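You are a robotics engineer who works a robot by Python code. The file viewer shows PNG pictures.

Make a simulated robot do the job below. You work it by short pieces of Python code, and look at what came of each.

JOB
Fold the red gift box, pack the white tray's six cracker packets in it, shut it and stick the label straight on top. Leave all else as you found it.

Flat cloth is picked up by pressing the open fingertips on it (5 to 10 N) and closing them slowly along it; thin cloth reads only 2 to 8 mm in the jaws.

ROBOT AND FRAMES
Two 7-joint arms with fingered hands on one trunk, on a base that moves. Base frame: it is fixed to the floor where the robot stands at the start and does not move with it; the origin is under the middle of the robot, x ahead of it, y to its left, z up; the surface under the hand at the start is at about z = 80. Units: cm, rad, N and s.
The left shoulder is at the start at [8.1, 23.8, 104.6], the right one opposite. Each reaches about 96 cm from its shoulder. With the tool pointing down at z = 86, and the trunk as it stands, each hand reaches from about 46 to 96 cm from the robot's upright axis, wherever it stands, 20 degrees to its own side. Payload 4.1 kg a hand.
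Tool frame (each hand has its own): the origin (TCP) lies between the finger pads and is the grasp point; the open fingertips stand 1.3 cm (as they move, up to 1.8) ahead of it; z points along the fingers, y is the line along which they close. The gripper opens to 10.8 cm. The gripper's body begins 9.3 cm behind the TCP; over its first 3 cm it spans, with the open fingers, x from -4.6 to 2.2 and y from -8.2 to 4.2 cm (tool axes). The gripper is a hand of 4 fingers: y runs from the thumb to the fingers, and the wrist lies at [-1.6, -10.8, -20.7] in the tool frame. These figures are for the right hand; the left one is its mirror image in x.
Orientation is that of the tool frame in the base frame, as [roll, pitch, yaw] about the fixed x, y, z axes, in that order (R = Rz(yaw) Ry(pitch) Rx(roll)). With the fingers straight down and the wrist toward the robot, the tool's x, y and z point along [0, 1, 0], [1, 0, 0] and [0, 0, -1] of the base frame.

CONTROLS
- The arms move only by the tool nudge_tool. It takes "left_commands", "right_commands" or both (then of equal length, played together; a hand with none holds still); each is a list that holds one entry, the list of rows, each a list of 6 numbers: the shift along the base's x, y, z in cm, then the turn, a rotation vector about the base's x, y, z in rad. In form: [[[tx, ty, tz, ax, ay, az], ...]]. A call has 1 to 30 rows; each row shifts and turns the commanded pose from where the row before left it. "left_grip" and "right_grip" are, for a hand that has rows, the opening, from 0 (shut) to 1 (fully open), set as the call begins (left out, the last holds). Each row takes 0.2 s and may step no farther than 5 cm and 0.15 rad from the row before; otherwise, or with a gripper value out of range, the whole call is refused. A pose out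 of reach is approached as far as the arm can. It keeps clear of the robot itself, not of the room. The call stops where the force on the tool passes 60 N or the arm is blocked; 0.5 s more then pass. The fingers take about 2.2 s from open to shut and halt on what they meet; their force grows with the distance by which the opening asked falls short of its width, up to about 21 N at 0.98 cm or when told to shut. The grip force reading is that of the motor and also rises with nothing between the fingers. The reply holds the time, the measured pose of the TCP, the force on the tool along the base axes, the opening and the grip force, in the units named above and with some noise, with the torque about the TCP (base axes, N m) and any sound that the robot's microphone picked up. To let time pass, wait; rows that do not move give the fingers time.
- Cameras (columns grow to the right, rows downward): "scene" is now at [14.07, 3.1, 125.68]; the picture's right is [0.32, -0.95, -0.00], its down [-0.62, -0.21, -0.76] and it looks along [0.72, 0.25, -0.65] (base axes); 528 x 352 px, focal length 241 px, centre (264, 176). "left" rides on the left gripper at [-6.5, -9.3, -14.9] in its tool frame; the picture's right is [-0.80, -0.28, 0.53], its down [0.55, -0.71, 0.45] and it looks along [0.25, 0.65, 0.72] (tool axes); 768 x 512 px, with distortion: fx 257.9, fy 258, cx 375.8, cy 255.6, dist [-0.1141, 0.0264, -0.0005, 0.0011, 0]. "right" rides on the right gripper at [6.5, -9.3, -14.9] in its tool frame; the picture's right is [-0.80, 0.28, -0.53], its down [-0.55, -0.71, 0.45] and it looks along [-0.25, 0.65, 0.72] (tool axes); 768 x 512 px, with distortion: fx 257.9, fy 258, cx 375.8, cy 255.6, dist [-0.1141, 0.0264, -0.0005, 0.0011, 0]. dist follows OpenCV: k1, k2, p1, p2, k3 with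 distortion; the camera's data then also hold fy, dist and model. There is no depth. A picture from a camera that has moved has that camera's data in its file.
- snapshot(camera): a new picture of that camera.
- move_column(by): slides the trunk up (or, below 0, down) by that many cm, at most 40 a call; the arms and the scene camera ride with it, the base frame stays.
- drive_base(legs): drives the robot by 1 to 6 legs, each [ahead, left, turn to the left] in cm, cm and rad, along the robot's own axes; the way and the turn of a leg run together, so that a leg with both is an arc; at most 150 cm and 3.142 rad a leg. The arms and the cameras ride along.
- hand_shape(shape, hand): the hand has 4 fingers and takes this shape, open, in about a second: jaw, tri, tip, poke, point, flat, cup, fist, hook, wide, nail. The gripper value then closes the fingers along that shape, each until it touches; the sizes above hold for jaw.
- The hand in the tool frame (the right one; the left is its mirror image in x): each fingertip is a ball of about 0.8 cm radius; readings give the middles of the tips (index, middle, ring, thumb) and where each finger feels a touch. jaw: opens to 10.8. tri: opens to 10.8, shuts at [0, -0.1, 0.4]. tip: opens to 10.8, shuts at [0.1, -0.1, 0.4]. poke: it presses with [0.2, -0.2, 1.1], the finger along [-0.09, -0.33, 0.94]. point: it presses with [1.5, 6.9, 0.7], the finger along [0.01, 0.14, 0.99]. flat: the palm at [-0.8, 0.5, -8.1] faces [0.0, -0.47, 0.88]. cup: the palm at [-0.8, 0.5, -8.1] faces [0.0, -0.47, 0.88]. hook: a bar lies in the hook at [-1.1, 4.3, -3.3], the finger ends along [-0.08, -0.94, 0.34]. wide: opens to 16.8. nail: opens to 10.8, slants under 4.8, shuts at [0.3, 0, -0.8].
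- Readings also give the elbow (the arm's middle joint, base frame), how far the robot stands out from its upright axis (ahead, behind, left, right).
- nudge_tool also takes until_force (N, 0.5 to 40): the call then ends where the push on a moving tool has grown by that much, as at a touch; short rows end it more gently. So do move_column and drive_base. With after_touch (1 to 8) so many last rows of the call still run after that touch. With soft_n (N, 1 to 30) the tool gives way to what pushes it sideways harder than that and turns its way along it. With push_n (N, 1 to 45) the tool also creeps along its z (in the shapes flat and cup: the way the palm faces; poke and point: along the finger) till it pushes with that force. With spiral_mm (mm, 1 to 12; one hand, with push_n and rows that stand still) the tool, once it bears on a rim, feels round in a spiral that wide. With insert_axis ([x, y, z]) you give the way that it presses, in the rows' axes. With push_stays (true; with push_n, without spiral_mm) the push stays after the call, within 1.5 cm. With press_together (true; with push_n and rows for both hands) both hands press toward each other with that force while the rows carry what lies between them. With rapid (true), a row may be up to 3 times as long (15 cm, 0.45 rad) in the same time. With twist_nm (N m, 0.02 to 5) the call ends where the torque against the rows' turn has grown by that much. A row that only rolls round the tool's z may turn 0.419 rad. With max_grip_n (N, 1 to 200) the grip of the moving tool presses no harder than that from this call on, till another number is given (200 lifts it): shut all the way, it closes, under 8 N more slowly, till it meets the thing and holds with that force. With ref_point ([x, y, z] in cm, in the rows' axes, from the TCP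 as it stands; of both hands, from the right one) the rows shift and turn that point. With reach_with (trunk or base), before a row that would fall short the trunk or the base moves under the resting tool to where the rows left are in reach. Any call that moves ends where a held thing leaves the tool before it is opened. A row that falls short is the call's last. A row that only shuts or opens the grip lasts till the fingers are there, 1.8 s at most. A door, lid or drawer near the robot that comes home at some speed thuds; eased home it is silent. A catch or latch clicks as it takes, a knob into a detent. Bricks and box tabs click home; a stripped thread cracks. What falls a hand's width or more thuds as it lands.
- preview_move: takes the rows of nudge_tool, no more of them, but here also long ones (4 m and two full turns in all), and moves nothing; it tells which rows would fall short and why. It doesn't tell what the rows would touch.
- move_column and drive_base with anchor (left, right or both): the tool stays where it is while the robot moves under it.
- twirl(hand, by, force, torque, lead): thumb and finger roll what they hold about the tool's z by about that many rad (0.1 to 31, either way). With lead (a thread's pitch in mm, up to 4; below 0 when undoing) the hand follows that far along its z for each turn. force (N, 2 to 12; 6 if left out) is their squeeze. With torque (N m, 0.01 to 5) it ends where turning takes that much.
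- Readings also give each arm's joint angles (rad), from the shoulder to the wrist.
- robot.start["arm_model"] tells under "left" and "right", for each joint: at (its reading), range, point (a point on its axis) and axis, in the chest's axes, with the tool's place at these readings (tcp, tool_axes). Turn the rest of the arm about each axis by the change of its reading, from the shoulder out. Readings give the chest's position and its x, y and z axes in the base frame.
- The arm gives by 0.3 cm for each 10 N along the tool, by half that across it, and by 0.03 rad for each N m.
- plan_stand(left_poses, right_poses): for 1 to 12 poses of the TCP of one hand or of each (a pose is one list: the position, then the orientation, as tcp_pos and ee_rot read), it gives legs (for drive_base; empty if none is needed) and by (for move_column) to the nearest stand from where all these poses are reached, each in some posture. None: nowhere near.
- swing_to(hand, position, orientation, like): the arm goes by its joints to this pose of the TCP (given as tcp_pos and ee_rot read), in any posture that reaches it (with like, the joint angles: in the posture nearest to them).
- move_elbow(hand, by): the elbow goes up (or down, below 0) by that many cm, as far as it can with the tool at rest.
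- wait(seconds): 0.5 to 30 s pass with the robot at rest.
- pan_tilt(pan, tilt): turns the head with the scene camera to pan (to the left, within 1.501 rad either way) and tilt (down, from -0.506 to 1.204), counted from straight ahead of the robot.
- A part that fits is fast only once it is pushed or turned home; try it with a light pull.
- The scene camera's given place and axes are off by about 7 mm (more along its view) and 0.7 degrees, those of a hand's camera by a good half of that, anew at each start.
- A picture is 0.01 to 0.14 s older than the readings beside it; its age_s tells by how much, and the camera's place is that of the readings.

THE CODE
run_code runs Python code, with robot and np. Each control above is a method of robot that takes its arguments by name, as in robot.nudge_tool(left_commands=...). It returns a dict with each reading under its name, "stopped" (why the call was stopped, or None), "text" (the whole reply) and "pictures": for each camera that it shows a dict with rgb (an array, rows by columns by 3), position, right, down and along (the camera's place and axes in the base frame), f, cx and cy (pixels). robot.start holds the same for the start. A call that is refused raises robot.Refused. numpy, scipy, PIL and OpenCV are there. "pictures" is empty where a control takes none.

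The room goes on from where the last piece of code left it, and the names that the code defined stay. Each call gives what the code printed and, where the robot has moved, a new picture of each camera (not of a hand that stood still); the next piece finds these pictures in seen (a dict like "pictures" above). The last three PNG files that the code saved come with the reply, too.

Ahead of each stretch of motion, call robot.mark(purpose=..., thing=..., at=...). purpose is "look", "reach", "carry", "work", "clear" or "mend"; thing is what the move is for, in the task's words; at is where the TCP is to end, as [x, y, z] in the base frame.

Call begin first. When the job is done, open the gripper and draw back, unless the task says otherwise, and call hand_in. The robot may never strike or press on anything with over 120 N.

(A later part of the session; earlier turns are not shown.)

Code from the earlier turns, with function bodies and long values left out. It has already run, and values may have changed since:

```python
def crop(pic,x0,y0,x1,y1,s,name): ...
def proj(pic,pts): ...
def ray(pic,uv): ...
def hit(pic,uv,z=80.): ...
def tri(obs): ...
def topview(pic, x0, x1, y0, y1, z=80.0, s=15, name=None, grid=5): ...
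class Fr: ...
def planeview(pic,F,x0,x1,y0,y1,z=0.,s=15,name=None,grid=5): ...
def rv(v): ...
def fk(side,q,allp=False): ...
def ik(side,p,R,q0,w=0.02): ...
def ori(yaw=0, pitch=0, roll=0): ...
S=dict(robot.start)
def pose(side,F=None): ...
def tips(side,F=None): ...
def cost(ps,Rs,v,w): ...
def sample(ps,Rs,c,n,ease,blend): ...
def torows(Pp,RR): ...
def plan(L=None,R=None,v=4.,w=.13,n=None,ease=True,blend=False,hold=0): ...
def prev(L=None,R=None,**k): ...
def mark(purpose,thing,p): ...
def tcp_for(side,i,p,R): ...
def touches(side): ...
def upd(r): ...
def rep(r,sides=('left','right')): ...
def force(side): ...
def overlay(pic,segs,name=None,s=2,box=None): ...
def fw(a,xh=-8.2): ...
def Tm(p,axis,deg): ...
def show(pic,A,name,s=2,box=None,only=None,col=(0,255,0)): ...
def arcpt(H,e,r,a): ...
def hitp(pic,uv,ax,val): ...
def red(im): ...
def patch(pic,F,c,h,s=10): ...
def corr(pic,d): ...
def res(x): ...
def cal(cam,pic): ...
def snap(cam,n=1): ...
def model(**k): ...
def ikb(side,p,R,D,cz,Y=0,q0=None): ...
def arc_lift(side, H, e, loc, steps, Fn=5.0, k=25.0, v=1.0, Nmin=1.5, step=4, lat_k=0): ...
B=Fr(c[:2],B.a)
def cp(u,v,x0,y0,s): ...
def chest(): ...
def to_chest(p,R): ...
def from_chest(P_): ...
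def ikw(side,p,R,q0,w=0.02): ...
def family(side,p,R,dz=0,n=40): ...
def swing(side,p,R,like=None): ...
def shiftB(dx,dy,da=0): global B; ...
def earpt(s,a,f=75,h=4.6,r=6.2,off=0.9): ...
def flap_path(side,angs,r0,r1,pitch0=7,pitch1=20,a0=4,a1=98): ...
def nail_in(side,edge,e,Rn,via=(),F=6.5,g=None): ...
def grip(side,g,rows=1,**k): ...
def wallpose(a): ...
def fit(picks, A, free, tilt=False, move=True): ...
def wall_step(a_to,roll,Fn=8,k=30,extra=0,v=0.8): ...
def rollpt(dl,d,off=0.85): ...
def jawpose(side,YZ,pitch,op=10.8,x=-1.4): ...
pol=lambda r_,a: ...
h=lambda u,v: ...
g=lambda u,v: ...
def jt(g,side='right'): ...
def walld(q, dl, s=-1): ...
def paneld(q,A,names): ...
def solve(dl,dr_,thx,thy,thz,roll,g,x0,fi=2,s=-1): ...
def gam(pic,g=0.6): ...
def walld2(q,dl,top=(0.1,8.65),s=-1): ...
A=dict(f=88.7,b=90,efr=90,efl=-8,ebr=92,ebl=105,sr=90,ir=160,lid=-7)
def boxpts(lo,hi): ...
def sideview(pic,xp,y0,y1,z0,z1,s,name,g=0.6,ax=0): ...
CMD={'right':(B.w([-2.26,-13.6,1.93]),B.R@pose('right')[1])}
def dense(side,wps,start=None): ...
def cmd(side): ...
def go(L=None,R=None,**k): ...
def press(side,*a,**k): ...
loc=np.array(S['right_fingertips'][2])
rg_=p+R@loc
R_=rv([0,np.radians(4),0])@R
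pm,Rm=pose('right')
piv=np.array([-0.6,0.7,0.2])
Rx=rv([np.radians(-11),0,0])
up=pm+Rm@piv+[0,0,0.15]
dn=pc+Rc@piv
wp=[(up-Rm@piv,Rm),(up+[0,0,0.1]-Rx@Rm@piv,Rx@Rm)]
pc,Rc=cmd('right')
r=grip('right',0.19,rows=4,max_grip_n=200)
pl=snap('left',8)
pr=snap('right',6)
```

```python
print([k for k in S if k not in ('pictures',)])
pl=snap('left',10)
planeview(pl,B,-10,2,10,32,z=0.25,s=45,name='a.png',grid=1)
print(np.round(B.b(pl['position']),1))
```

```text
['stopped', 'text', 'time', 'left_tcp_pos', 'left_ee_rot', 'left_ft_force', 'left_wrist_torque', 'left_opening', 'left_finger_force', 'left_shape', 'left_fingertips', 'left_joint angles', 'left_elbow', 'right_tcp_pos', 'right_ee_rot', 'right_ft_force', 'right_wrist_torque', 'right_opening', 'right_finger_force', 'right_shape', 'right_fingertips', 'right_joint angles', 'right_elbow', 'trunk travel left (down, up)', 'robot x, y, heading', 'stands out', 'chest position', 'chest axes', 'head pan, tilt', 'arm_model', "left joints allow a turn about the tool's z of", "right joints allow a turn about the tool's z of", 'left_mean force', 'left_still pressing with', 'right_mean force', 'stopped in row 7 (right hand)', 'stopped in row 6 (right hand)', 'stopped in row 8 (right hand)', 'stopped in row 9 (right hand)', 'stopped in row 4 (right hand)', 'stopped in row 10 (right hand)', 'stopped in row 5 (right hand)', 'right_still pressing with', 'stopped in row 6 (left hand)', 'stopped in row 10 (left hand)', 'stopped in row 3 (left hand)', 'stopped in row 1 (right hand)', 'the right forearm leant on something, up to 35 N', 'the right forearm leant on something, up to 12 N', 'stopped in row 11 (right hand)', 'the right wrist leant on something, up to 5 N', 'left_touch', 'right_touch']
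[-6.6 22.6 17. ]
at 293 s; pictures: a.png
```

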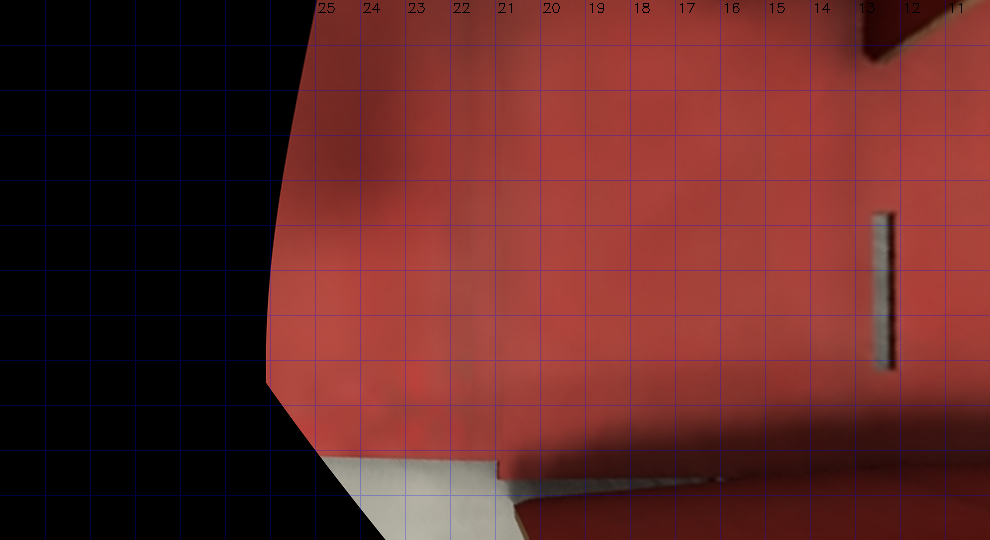

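```python
CMD.pop('right',None)
p,R=pose('right');loc=np.array(S['right_fingertips'][2]);rg_=p+R@loc;R_=rv([0,np.radians(5),0])@R
a=rg_+[-1.7,-0.05,0.6]-R_@loc
r=go(R=[(a,R_)],v=0.5,w=0.04,m=('work','red gift box'))
r=go(R=[(a+[-0.3,-0.12,-1.45],rv([0,np.radians(2),0])@R_)],n=11,ease=False,hold=3,until_force=40,m=('work','red gift box'));rep(r,('left',));print(S.get('right_mean force'))
pl=snap('left',8);pr=snap('right',6)
crop(gam(pl,.5),320,110,410,215,9,'b.png');crop(gam(pr,.6),280,170,600,420,3,'a.png')
```

```text
t 294.9 stopped: None
right p [ -3.86 -13.44   3.55] F [5.6 7.1 9.6] T [-0.19 -0.66  0.46] open 1.67 ff 0.0 q [ 0.97  0.62 -1.32  1.23  2.15 -1.13 -0.74]
   tips [[-4.78, -11.5, 3.66], [-3.3, -11.43, 2.56], [-1.65, -11.4, 1.82], [-4.16, -14.41, 3.45]] touch [None, None, [-1.74, -12.08, 1.68], None]
  > the right wrist leant on something, up to 4 N
t 298.2 stopped: None
right p [ -4.04 -13.27   2.93] F [ 3.   5.1 34.4] T [-0.23 -2.72  0.59] open 1.46 ff 0.1 q [ 0.96  0.61 -1.32  1.22  2.13 -1.12 -0.75]
   tips [[-4.86, -11.54, 3.0], [-3.52, -11.77, 1.94], [-1.86, -11.66, 1.18], [-4.34, -14.36, 2.77]] touch [None, None, [-2.01, -11.77, 0.34], [-4.29, -13.66, 2.78]]
t 298.2 stopped: None
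left p [ 2.32 12.39  4.71] F [ 0.2  0.3 15.8] T [ 0.   -0.05  0.01] open 0.02 ff 21.3 q [ 1.06  0.84 -1.51  1.55  1.97 -0.54 -1.31]
   tips [[2.12, 11.99, 4.32], [1.87, 13.02, 11.08], [3.42, 13.1, 12.2], [2.31, 13.3, 4.48]] touch [[2.23, 12.44, 4.29], None, None, [2.31, 12.7, 4.39]]
[1.86, 5.72, 36.2]
at 299 s; pictures: scene, right, b.png, a.png
```

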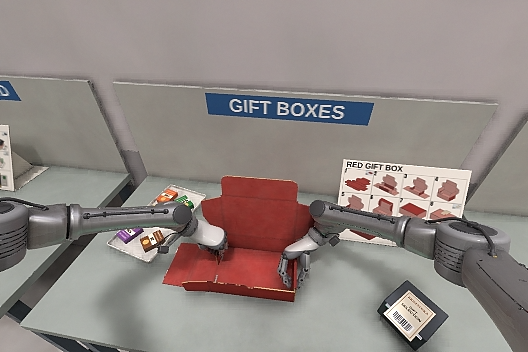

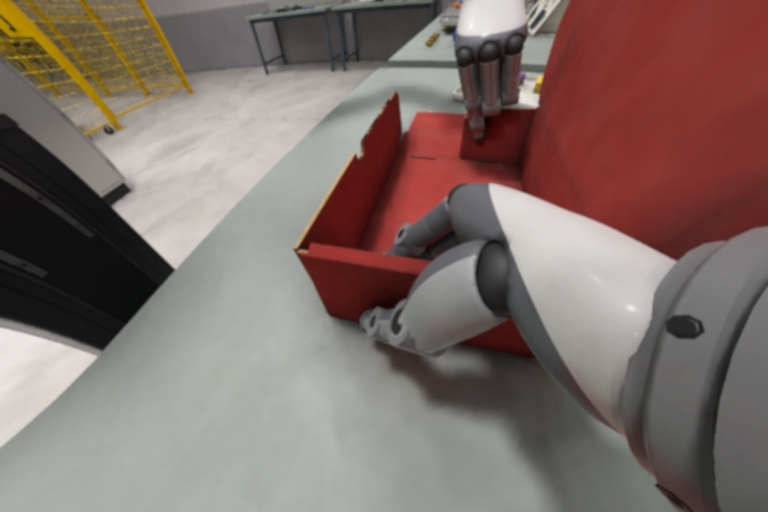

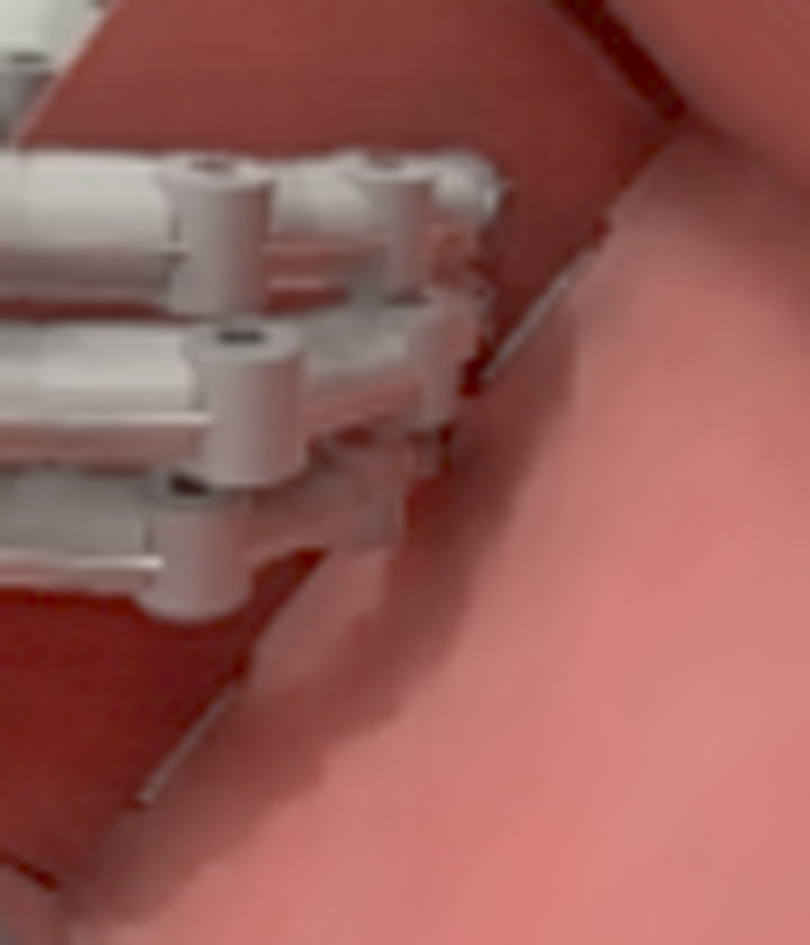

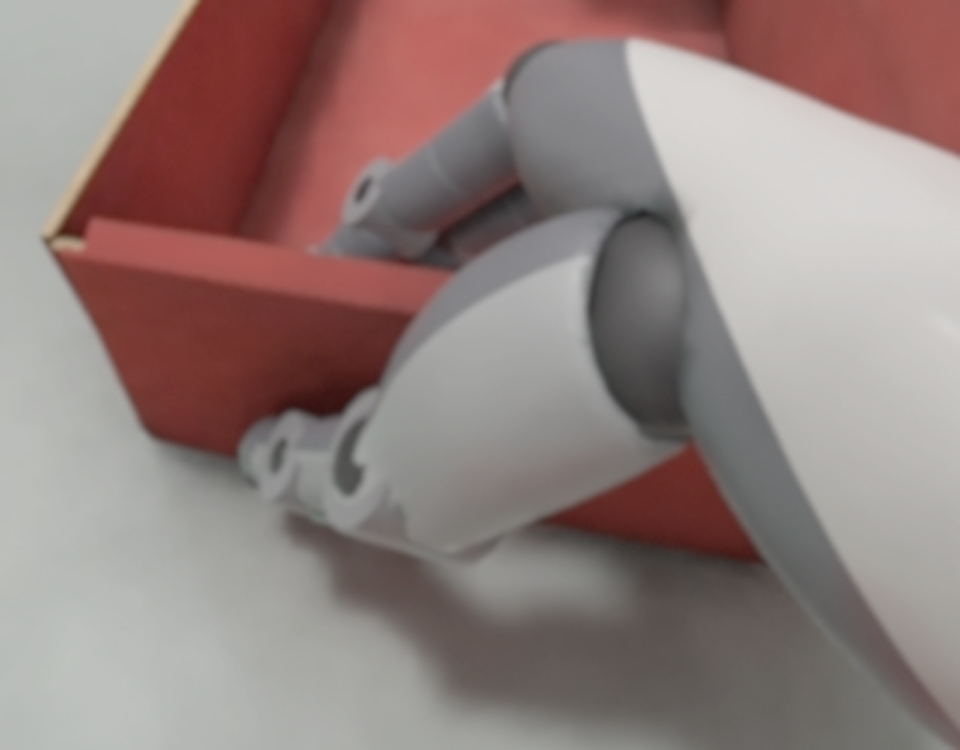

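```python
CMD.pop('left',None)
ps=snap('scene',3);A['f']=85;A['ebl']=88
TL75=np.array([0.45,-4.75,0.25])
p,R=pose('left');wp=[(p+[-0.4,0.3,3],R),(p+[-2,1.5,7.0],ori(-90,10,8))]
Ra=ori(-88,28,0)
e0=earpt(1,-17,f=85,h=5.5)
wp+=[(e0+[0.5,0.5,5.0]-Ra@TL75,Ra),(e0-Ra@TL75,Ra)]
sw=[]
for a in np.linspace(0,166,13):
    R_=ori(-88-10*a/166,28-3*a/166,0);sw.append((earpt(1,a,f=86,h=5.5)-R_@TL75,R_))
print(np.round(e0,1),[np.round(w[0]+w[1]@TL75,1).tolist() for w in sw])
prev(L=wp+sw,v=4)
show(ps,A,'c.png',5,(140,160,330,320))
```

```text
[-11.5  18.5   5.4] [[-9.7, 19.0, 5.6], [-8.1, 19.0, 5.7], [-6.7, 18.7, 5.8], [-5.3, 18.0, 5.9], [-4.2, 17.1, 6.0], [-3.3, 15.8, 6.0], [-2.7, 14.4, 6.1], [-2.5, 13.0, 6.1], [-2.6, 11.5, 6.1], [-3.1, 10.0, 6.0], [-4.0, 8.8, 6.0], [-5.1, 7.7, 5.9], [-6.4, 7.0, 5.8]]
13 rows: every row is in reach
left fingertips at the last pose, as now bent (base frame): [[69.2, 22.0, 87.1], [70.3, 25.5, 92.9], [72.1, 25.9, 93.6], [69.3, 23.3, 86.7]]
at 301 s; pictures: scene, c.png
```

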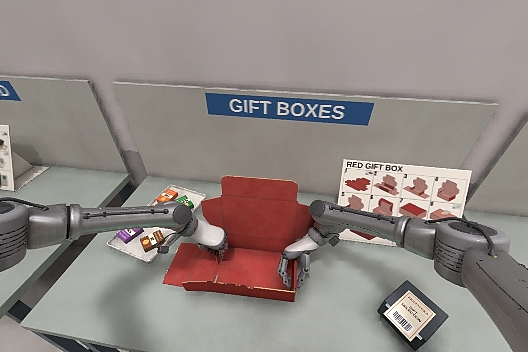

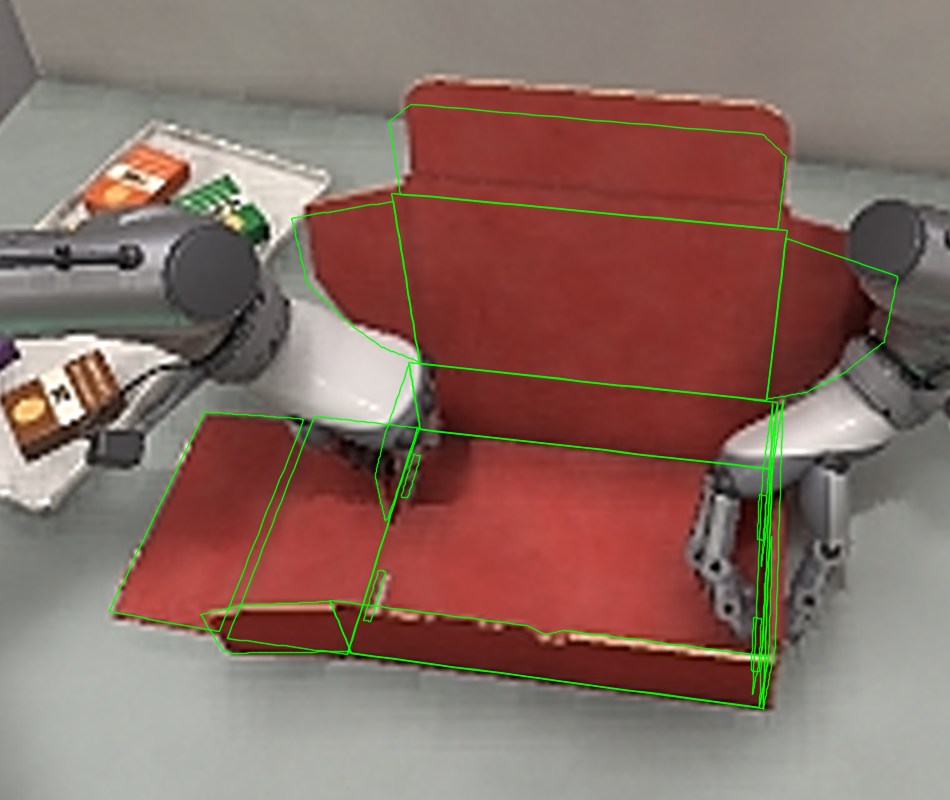

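```python
mark('reach','red gift box',wp[-1][0])
rows=[[0.]*6]+plan(L=wp,v=3.2,blend=True)['left']
r=upd(robot.nudge_tool(left_commands=[rows],left_grip=0.75));rep(r)
print(S['left_fingertips'])
ps=snap('scene',3);pl=snap('left',3);A['b']=85;A['lid']=-2
show(ps,A,'c.png',5,(140,160,330,320));show(pl,A,'b.png',2,(150,60,650,512))
```

```text
t 306.4 stopped: None
left p [-11.78  14.42   7.05] F [-0.8  0.1 -0.3] T [0.   0.   0.01] open 8.13 ff 0.0 q [ 0.7   1.05 -1.16  1.66  2.48 -0.83 -1.7 ]
   tips [[-11.63, 10.04, 8.96], [-10.83, 17.25, 11.3], [-9.2, 17.91, 12.09], [-11.3, 18.62, 4.55]] touch None
right p [ -4.05 -13.26   2.95] F [ 1.6  3.8 37.9] T [-0.18 -2.64  0.58] open 1.26 ff 0.0 q [ 0.96  0.61 -1.32  1.22  2.13 -1.12 -0.75]
   tips [[-4.87, -11.53, 3.03], [-3.53, -11.77, 1.96], [-1.88, -11.66, 1.19], [-4.29, -14.3, 2.83]] touch [None, None, [-2.04, -11.92, 0.4], [-4.37, -13.68, 2.78]]
[[0.0, 4.77, 0.35], [1.02, -0.49, -5.07], [2.66, -0.66, -6.05], [0.62, -4.86, 0.26]]
at 307 s; pictures: scene, left, c.png, b.png
```

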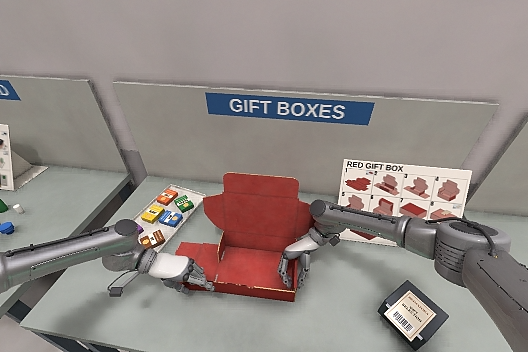

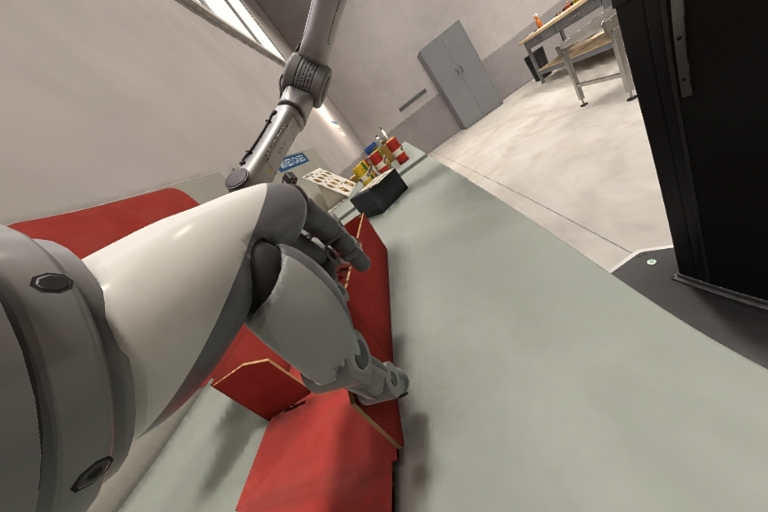

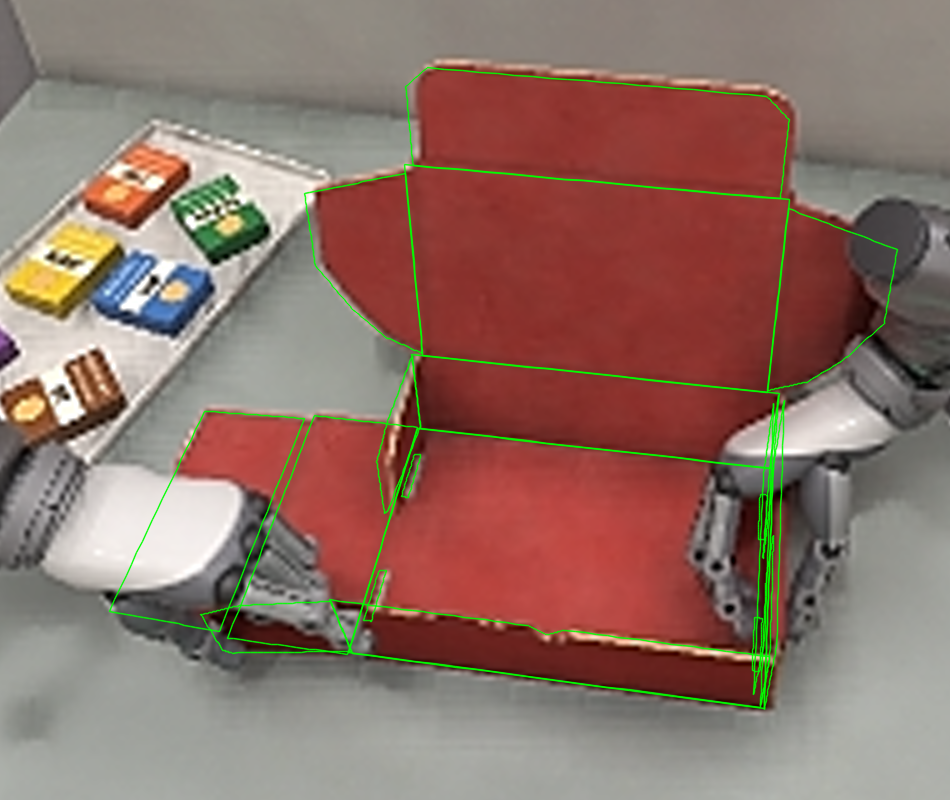

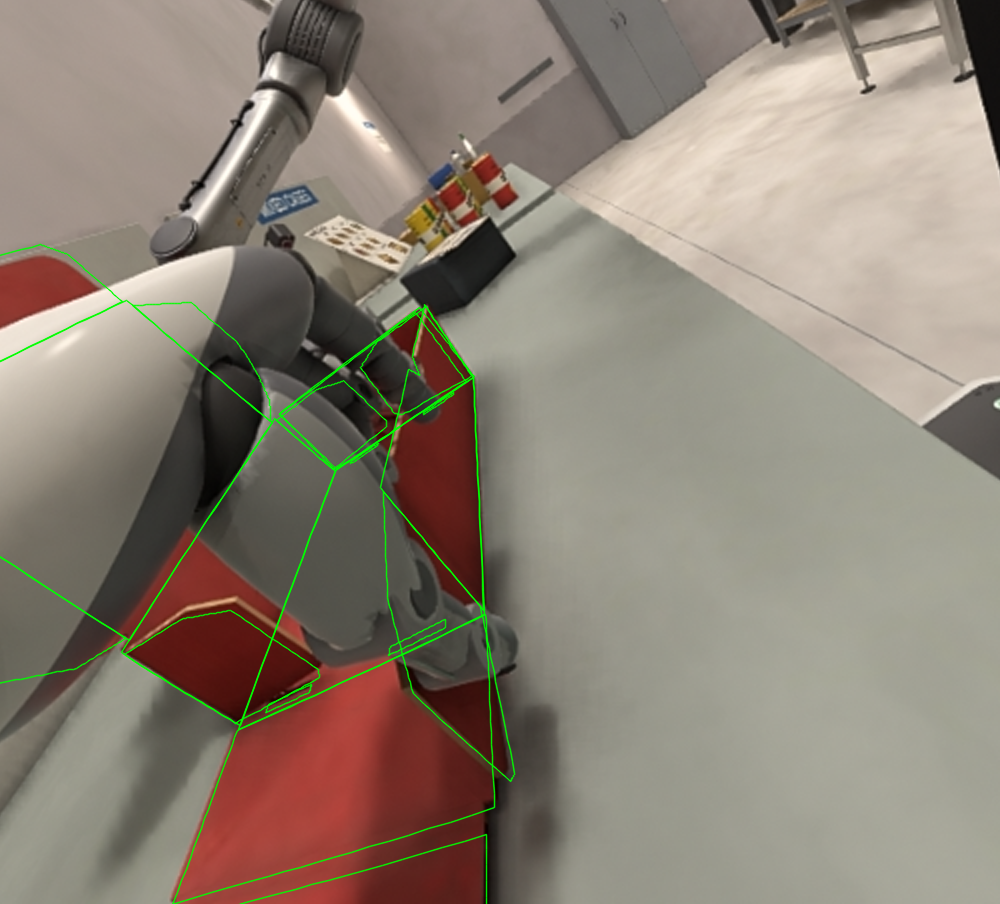

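```python
TL75=np.array([0.62,-4.86,0.26]);sw=[]
for a in np.linspace(0,166,13):
    R_=ori(-88-10*a/166,28-3*a/166,0);sw.append((earpt(1,a,f=85.5,h=5.4)-R_@TL75,R_))
r=go(L=sw,v=1.5,blend=True,hold=1,m=('work','red gift box','left'));rep(r,('right',))
ps=snap('scene',3);pl=snap('left',3);A['efl']=166;A['b']=84
show(ps,A,'c.png',5,(140,160,330,320));show(pl,A,'b.png',2,(150,60,650,512))
```

```text
t 310.2 stopped: None
left p [-7.61  2.64  8.05] F [-0.3  0.3  0.7] T [-0.   -0.03 -0.05] open 7.89 ff 0.0 q [ 0.9   0.81 -1.29  1.6   2.34 -0.8  -1.54]
   tips [[-8.24, -1.78, 9.76], [-6.25, 5.08, 12.43], [-4.55, 5.42, 13.25], [-6.51, 6.76, 5.67]] touch [None, None, None, [-7.22, 6.63, 5.65]]
t 310.2 stopped: None
right p [ -4.06 -13.27   2.94] F [ 0.2  1.8 36.1] T [-0.12 -2.62  0.5 ] open 1.31 ff 0.1 q [ 0.95  0.6  -1.32  1.22  2.13 -1.12 -0.76]
   tips [[-4.87, -11.55, 3.02], [-3.54, -11.78, 1.95], [-1.89, -11.66, 1.18], [-4.29, -14.35, 2.84]] touch [None, None, [-2.1, -11.85, 0.36], [-4.28, -13.66, 2.84]]
at 311 s; pictures: scene, left, c.png, b.png
```

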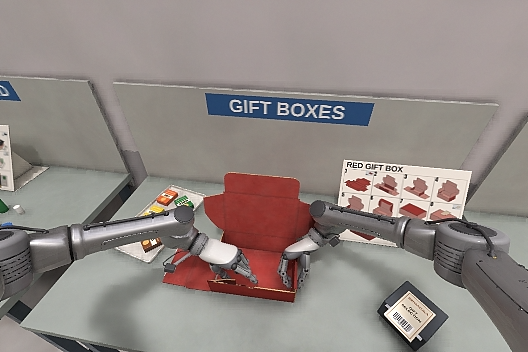

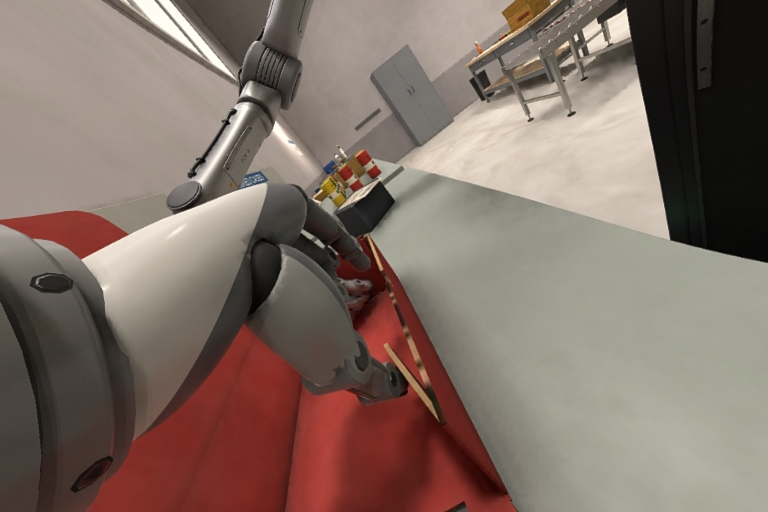

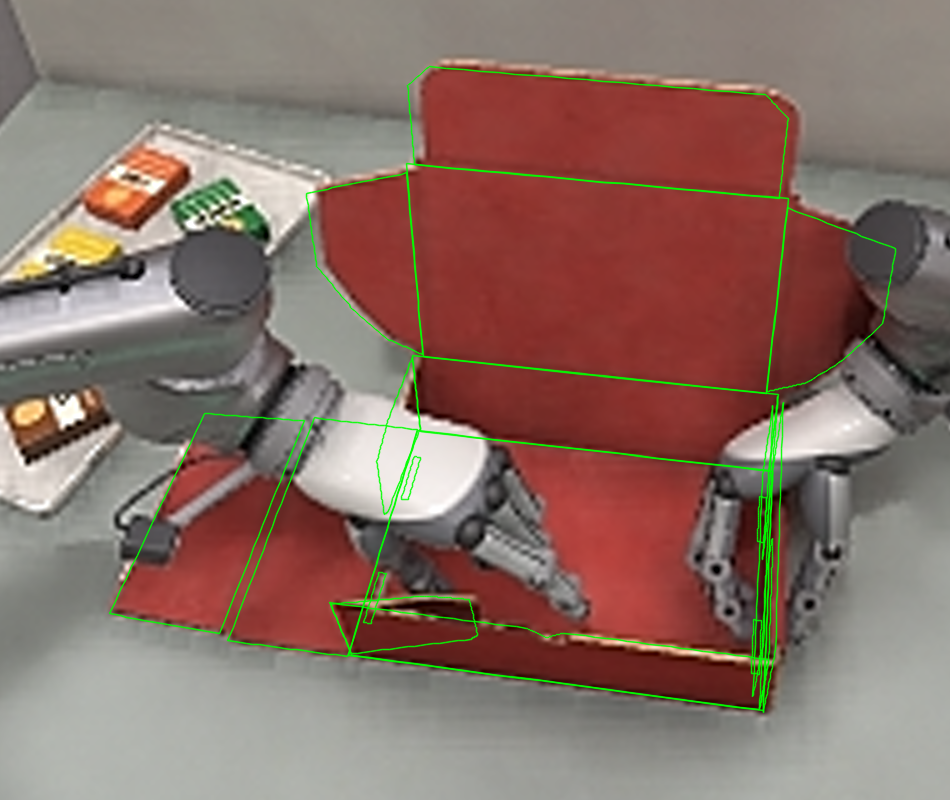

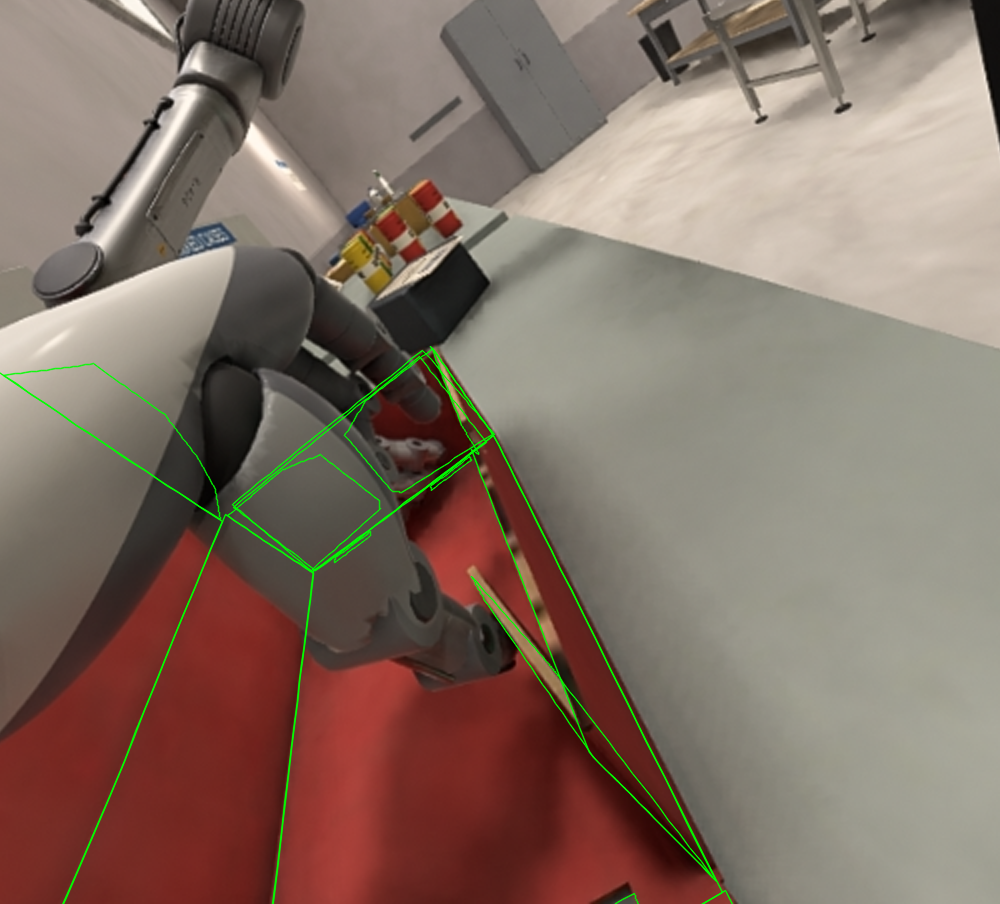

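```python
RF=ori(-90,8,6);SAD=np.array([1.0,2.0,-2.7])
pf=np.array([0.0,12.7,9.0])-RF@SAD;print(np.round(pf,1),np.round(np.array(S['left_fingertips'])@RF.T+pf,1).tolist())
R1=ori(-95,24,0);R2=ori(-92,18,3)
wp=[(earpt(1,145,f=85,h=6.4)-R1@TL75,R1),(earpt(1,120,f=85,h=9.6)-R2@TL75,R2),(pf+[-0.5,-2,5.2],RF),(pf+[0,0,3.5],RF),(pf,RF)]
r=go(L=wp,v=2.5,blend=True,m=('reach','red gift box','left'));rep(r,('right',))
ps=snap('scene',3);pl=snap('left',3);pr=snap('right',6);A['efl']=88;A['ebl']=92
show(ps,A,'c.png',5,(140,160,330,320));show(pl,A,'b.png',2,(150,60,650,512));sideview(pr,12.7,-9,9,0,16,55,'a.png',ax=1)
```

```text
[-0.7 14.3  6. ] [[-0.7, 9.5, 6.3], [-0.2, 15.5, 11.0], [1.3, 15.8, 12.1], [-0.1, 19.0, 5.0]]
t 312.8 stopped: None
left p [-0.5  14.23  6.03] F [-0.1 -0.5 -0.6] T [-0.01 -0.02  0.03] open 7.97 ff 0.0 q [ 1.01  0.91 -1.43  1.55  2.15 -0.68 -1.42]
   tips [[-0.54, 9.46, 6.36], [0.0, 15.44, 11.06], [1.54, 15.75, 12.17], [0.15, 18.97, 5.04]] touch None
t 312.8 stopped: None
right p [ -4.05 -13.28   2.92] F [ 1.1  3.1 36.9] T [-0.24 -2.69  0.59] open 1.26 ff 0.0 q [ 0.96  0.61 -1.32  1.22  2.13 -1.12 -0.75]
   tips [[-4.86, -11.55, 2.99], [-3.53, -11.79, 1.92], [-1.88, -11.67, 1.16], [-4.28, -14.35, 2.82]] touch [None, None, [-2.0, -11.81, 0.34], [-4.36, -13.62, 2.76]]
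at 313 s; pictures: scene, left, c.png, b.png, a.png
```

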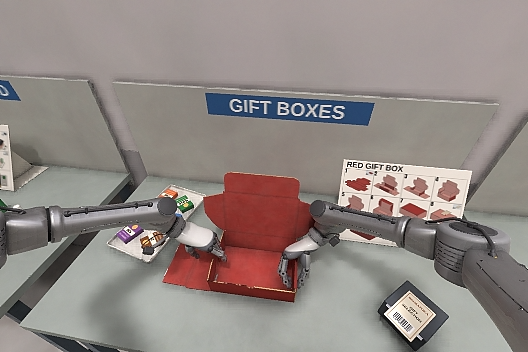

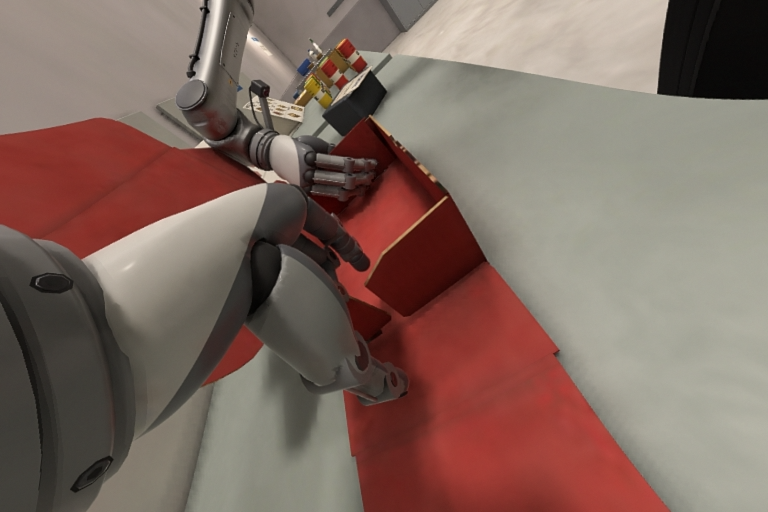

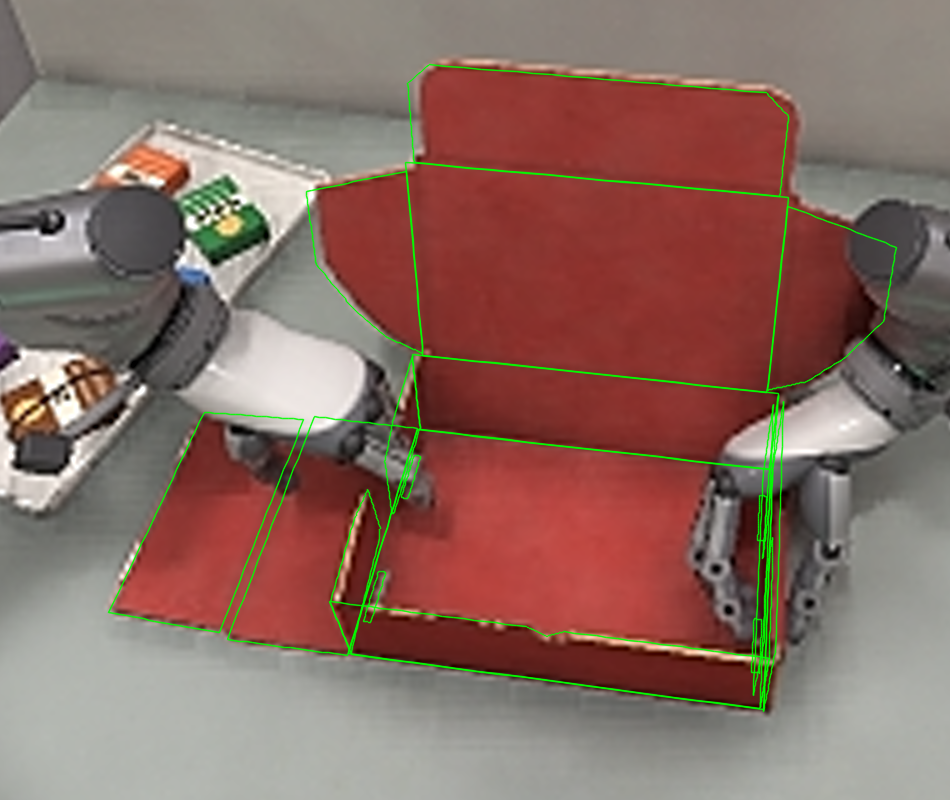

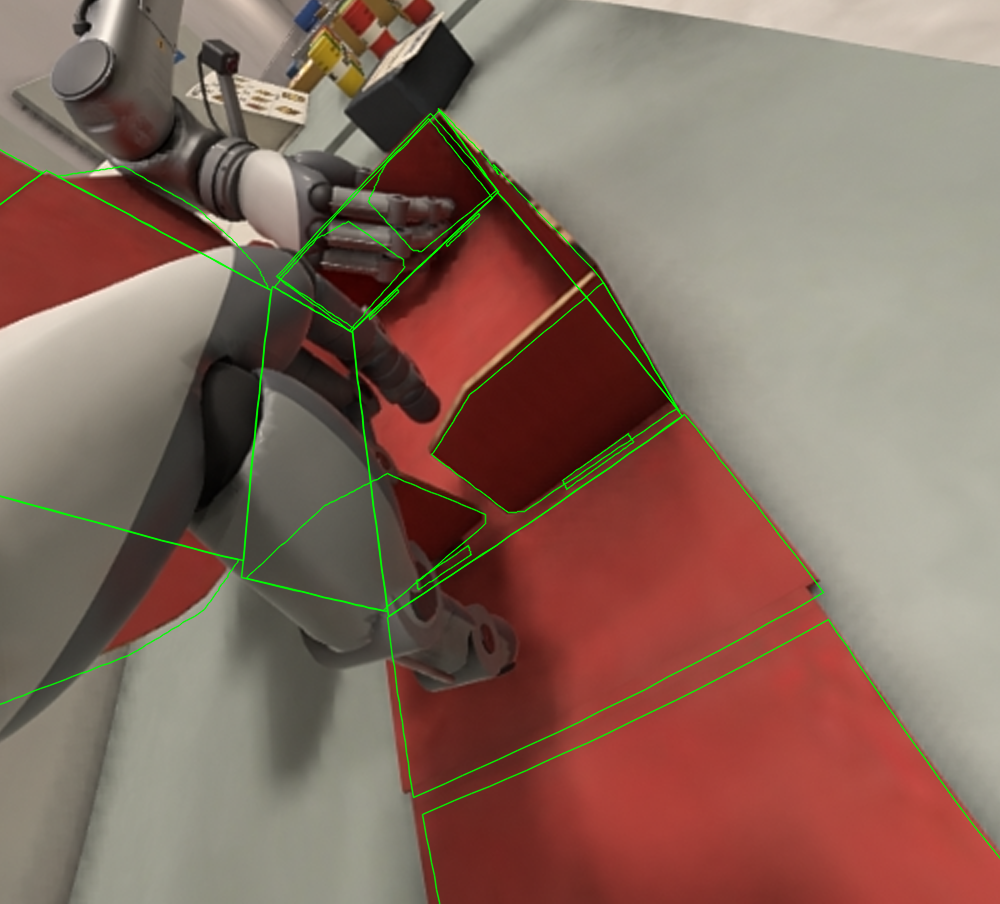

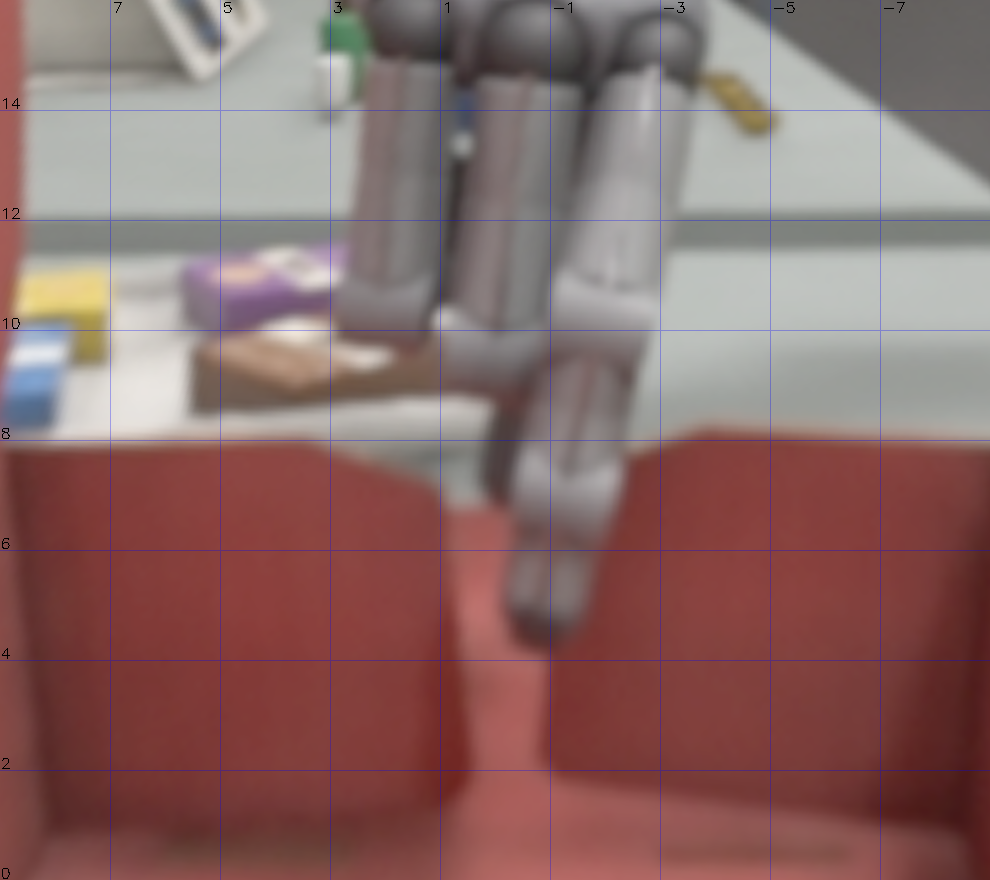

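```python
p,R=cmd('left');sad=p+R@SAD;RF=ori(-90,8,-8)
a=sad+[-1.35,0,-0.9]
r=go(L=[(a-RF@SAD,RF)],v=0.8,w=0.08,m=('reach','red gift box','left'),quiet=True)
r=go(L=[(a+[0.1,0,-2.6]-RF@SAD,RF)],v=0.25,ease=False,until_force=16,m=('work','red gift box','left'));rep(r,('right',))
pl=snap('left',6);pr=snap('right',6)
sideview(pr,12.7,-9,9,0,16,55,'a.png',ax=1);crop(gam(pr,.6),280,170,600,420,3,'c.png');crop(gam(pl,.6),290,80,440,230,6,'b.png')
```

```text
t 317.2 stopped: stopped in row 10 (left hand): the force on the tool changed by as much as was asked; the commanded pose now lies on the row's line, as far along as the tool got
left p [-2.18 14.16  4.26] F [1.  0.2 2.8] T [-0.08 -0.1   0.02] open 7.96 ff 0.1 q [ 1.01  0.82 -1.41  1.37  2.25 -0.89 -1.38]
   tips [[-2.13, 9.39, 4.63], [-0.58, 15.29, 8.87], [1.23, 15.81, 9.53], [-1.8, 18.89, 3.12]] touch [None, [-0.95, 12.86, 6.77], [1.81, 12.12, 7.24], None]
t 317.2 stopped: stopped in row 10 (left hand): the force on the tool changed by as much as was asked; the commanded pose now lies on the row's line, as far along as the tool got
right p [ -3.71 -13.28   3.14] F [ 0.8 -0.   8.1] T [-0.02 -0.48  0.09] open 1.39 ff 0.0 q [ 0.96  0.62 -1.32  1.25  2.11 -1.11 -0.74]
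   tips [[-4.55, -11.56, 3.19], [-3.17, -11.49, 2.2], [-1.58, -11.35, 1.36], [-3.96, -14.24, 3.01]] touch [None, [-3.13, -12.21, 2.21], [-1.76, -11.48, 0.37], [-4.06, -13.51, 2.92]]
at 318 s; pictures: scene, left, a.png, c.png, b.png
```

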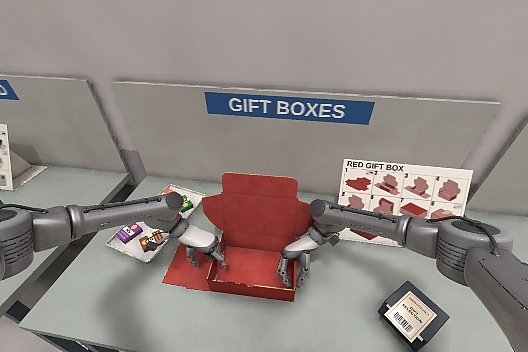

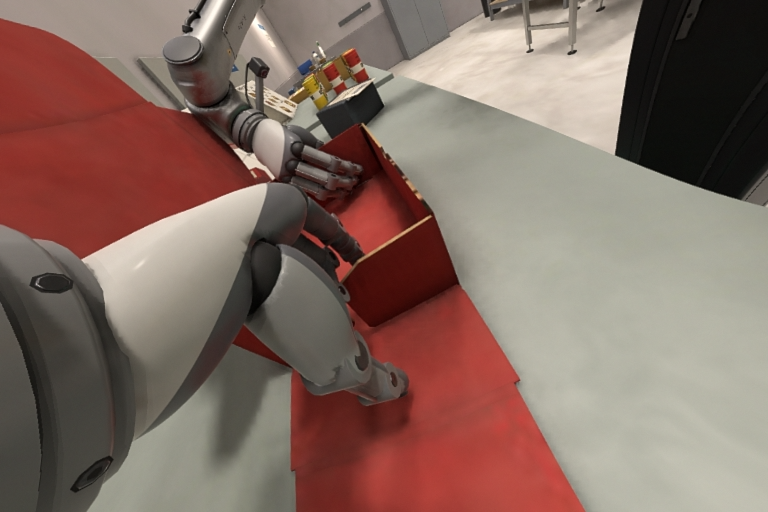

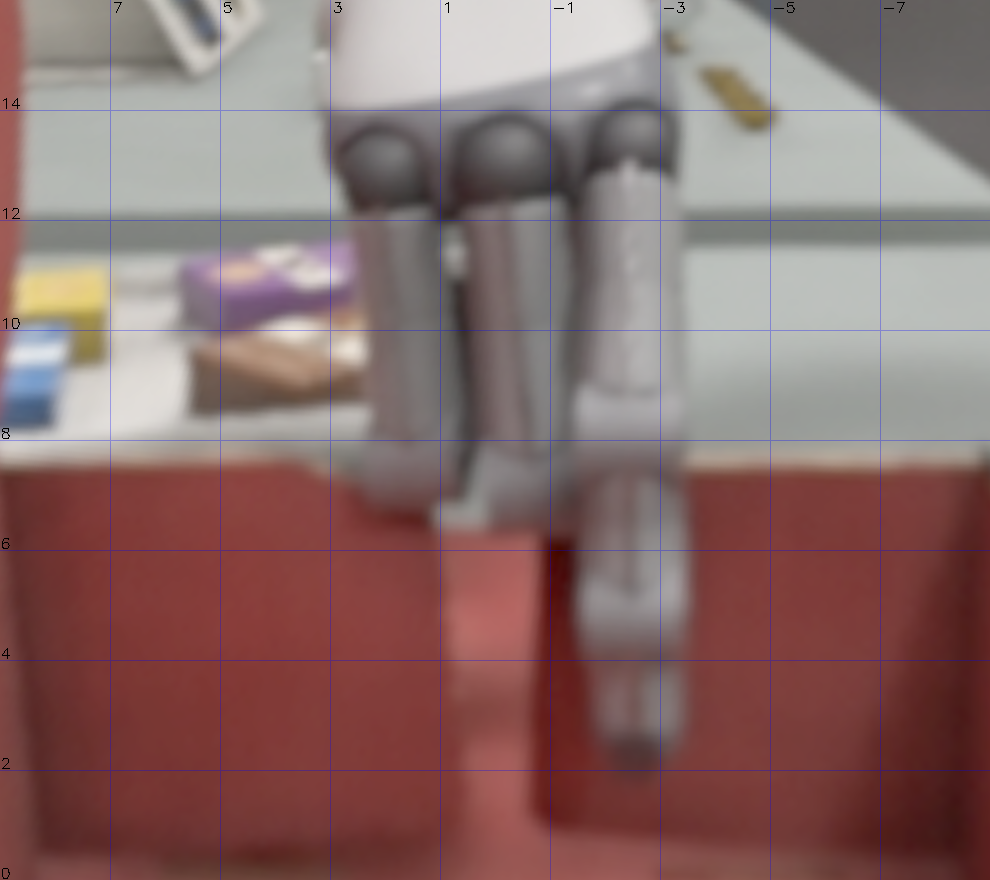

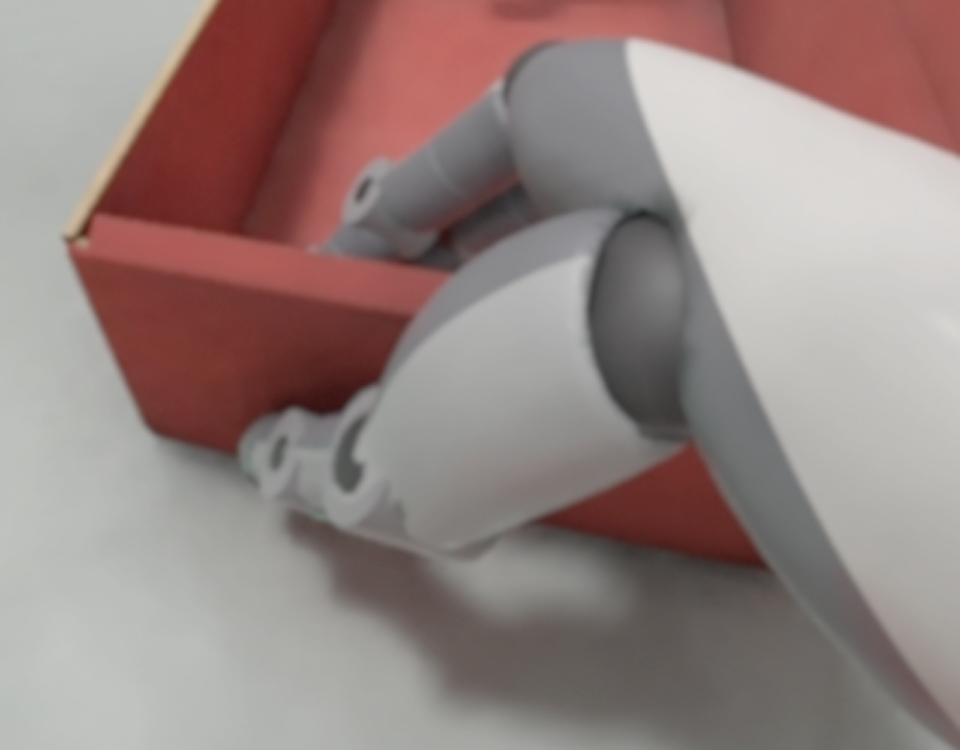

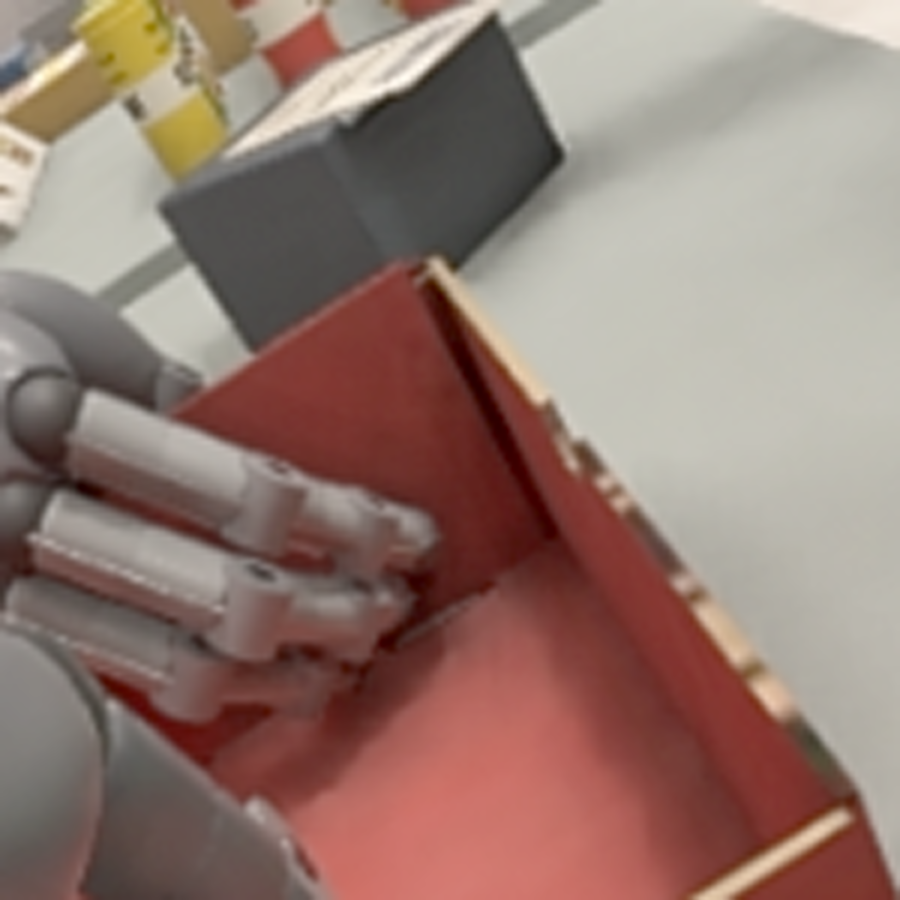

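```python
CMD.clear();mark('work','red gift box',pose('left')[0]+[-0.5,0,-0.5])
d=B.R@np.array([-0.17,0,0])
r=upd(robot.nudge_tool(left_commands=[[list(d)+[0,0,0]]*3+[[0.]*6]*5],push_n=16,push_stays=True));rep(r,('left',))
pm,Rm=pose('right');Rx=rv([np.radians(6),0,0]);a=pm+Rm@piv+[0,-0.15,0.95]
r=go(R=[(pm+[0,0,0.6],Rm),(a-Rx@Rm@piv,Rx@Rm)],v=0.5,w=0.05,m=('work','red gift box'))
r=grip('right',0.0,rows=4,max_grip_n=11);rep(r,('left',))
pl=snap('left',6);pr=snap('right',6)
sideview(pr,12.7,-9,9,0,16,55,'a.png',ax=1);crop(gam(pr,.6),280,170,600,420,3,'c.png');crop(gam(pl,.6),290,80,440,230,6,'b.png')
```

```text
t 319.6 stopped: None
left p [-2.35 13.9   4.02] F [ 6.9 -0.4 17. ] T [-0.31 -0.22  0.08] open 7.96 ff 0.0 q [ 1.    0.83 -1.4   1.38  2.24 -0.88 -1.38]
   tips [[-2.3, 9.14, 4.42], [-0.76, 15.18, 8.75], [0.99, 15.54, 9.55], [-1.97, 18.63, 2.85]] touch [None, [-1.12, 12.71, 6.62], [1.73, 12.0, 7.02], None]
t 321.2 stopped: None
right p [ -3.91 -13.51   3.8 ] F [ 0.3  3.2 -0.7] T [-0.03 -0.02  0.14] open 1.33 ff 0.1 q [ 0.92  0.63 -1.24  1.23  2.17 -1.15 -0.83]
   tips [[-4.74, -11.8, 4.05], [-3.43, -11.71, 2.98], [-1.64, -11.77, 2.29], [-4.24, -14.38, 3.6]] touch [[-4.84, -12.45, 4.04], [-3.39, -12.46, 3.04], None, None]
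t 323.3 stopped: None
right p [ -3.91 -13.6    3.75] F [-0.2 -1.4  1.2] T [-0.07 -0.12  0.19] open 1.12 ff 11.3 q [ 0.92  0.63 -1.25  1.23  2.17 -1.15 -0.84]
   tips [[-4.77, -12.09, 4.04], [-3.33, -11.98, 2.95], [-1.63, -11.95, 2.13], [-4.25, -14.15, 3.58]] touch [[-4.64, -12.56, 4.05], [-3.33, -12.53, 2.93], [-1.7, -12.6, 2.03], [-4.22, -13.48, 3.6]]
t 323.3 stopped: None
left p [-2.5  13.74  3.97] F [ 3.1  0.1 15.3] T [-0.21 -0.23  0.01] open 7.96 ff 0.1 q [ 1.    0.83 -1.4   1.39  2.24 -0.88 -1.38]
   tips [[-2.45, 8.98, 4.37], [-0.92, 15.05, 8.78], [0.88, 15.4, 9.45], [-2.12, 18.47, 2.81]] touch [None, [-1.29, 12.69, 6.65], [1.47, 11.87, 7.0], None]
at 323 s; pictures: scene, right, a.png, c.png, b.png
```

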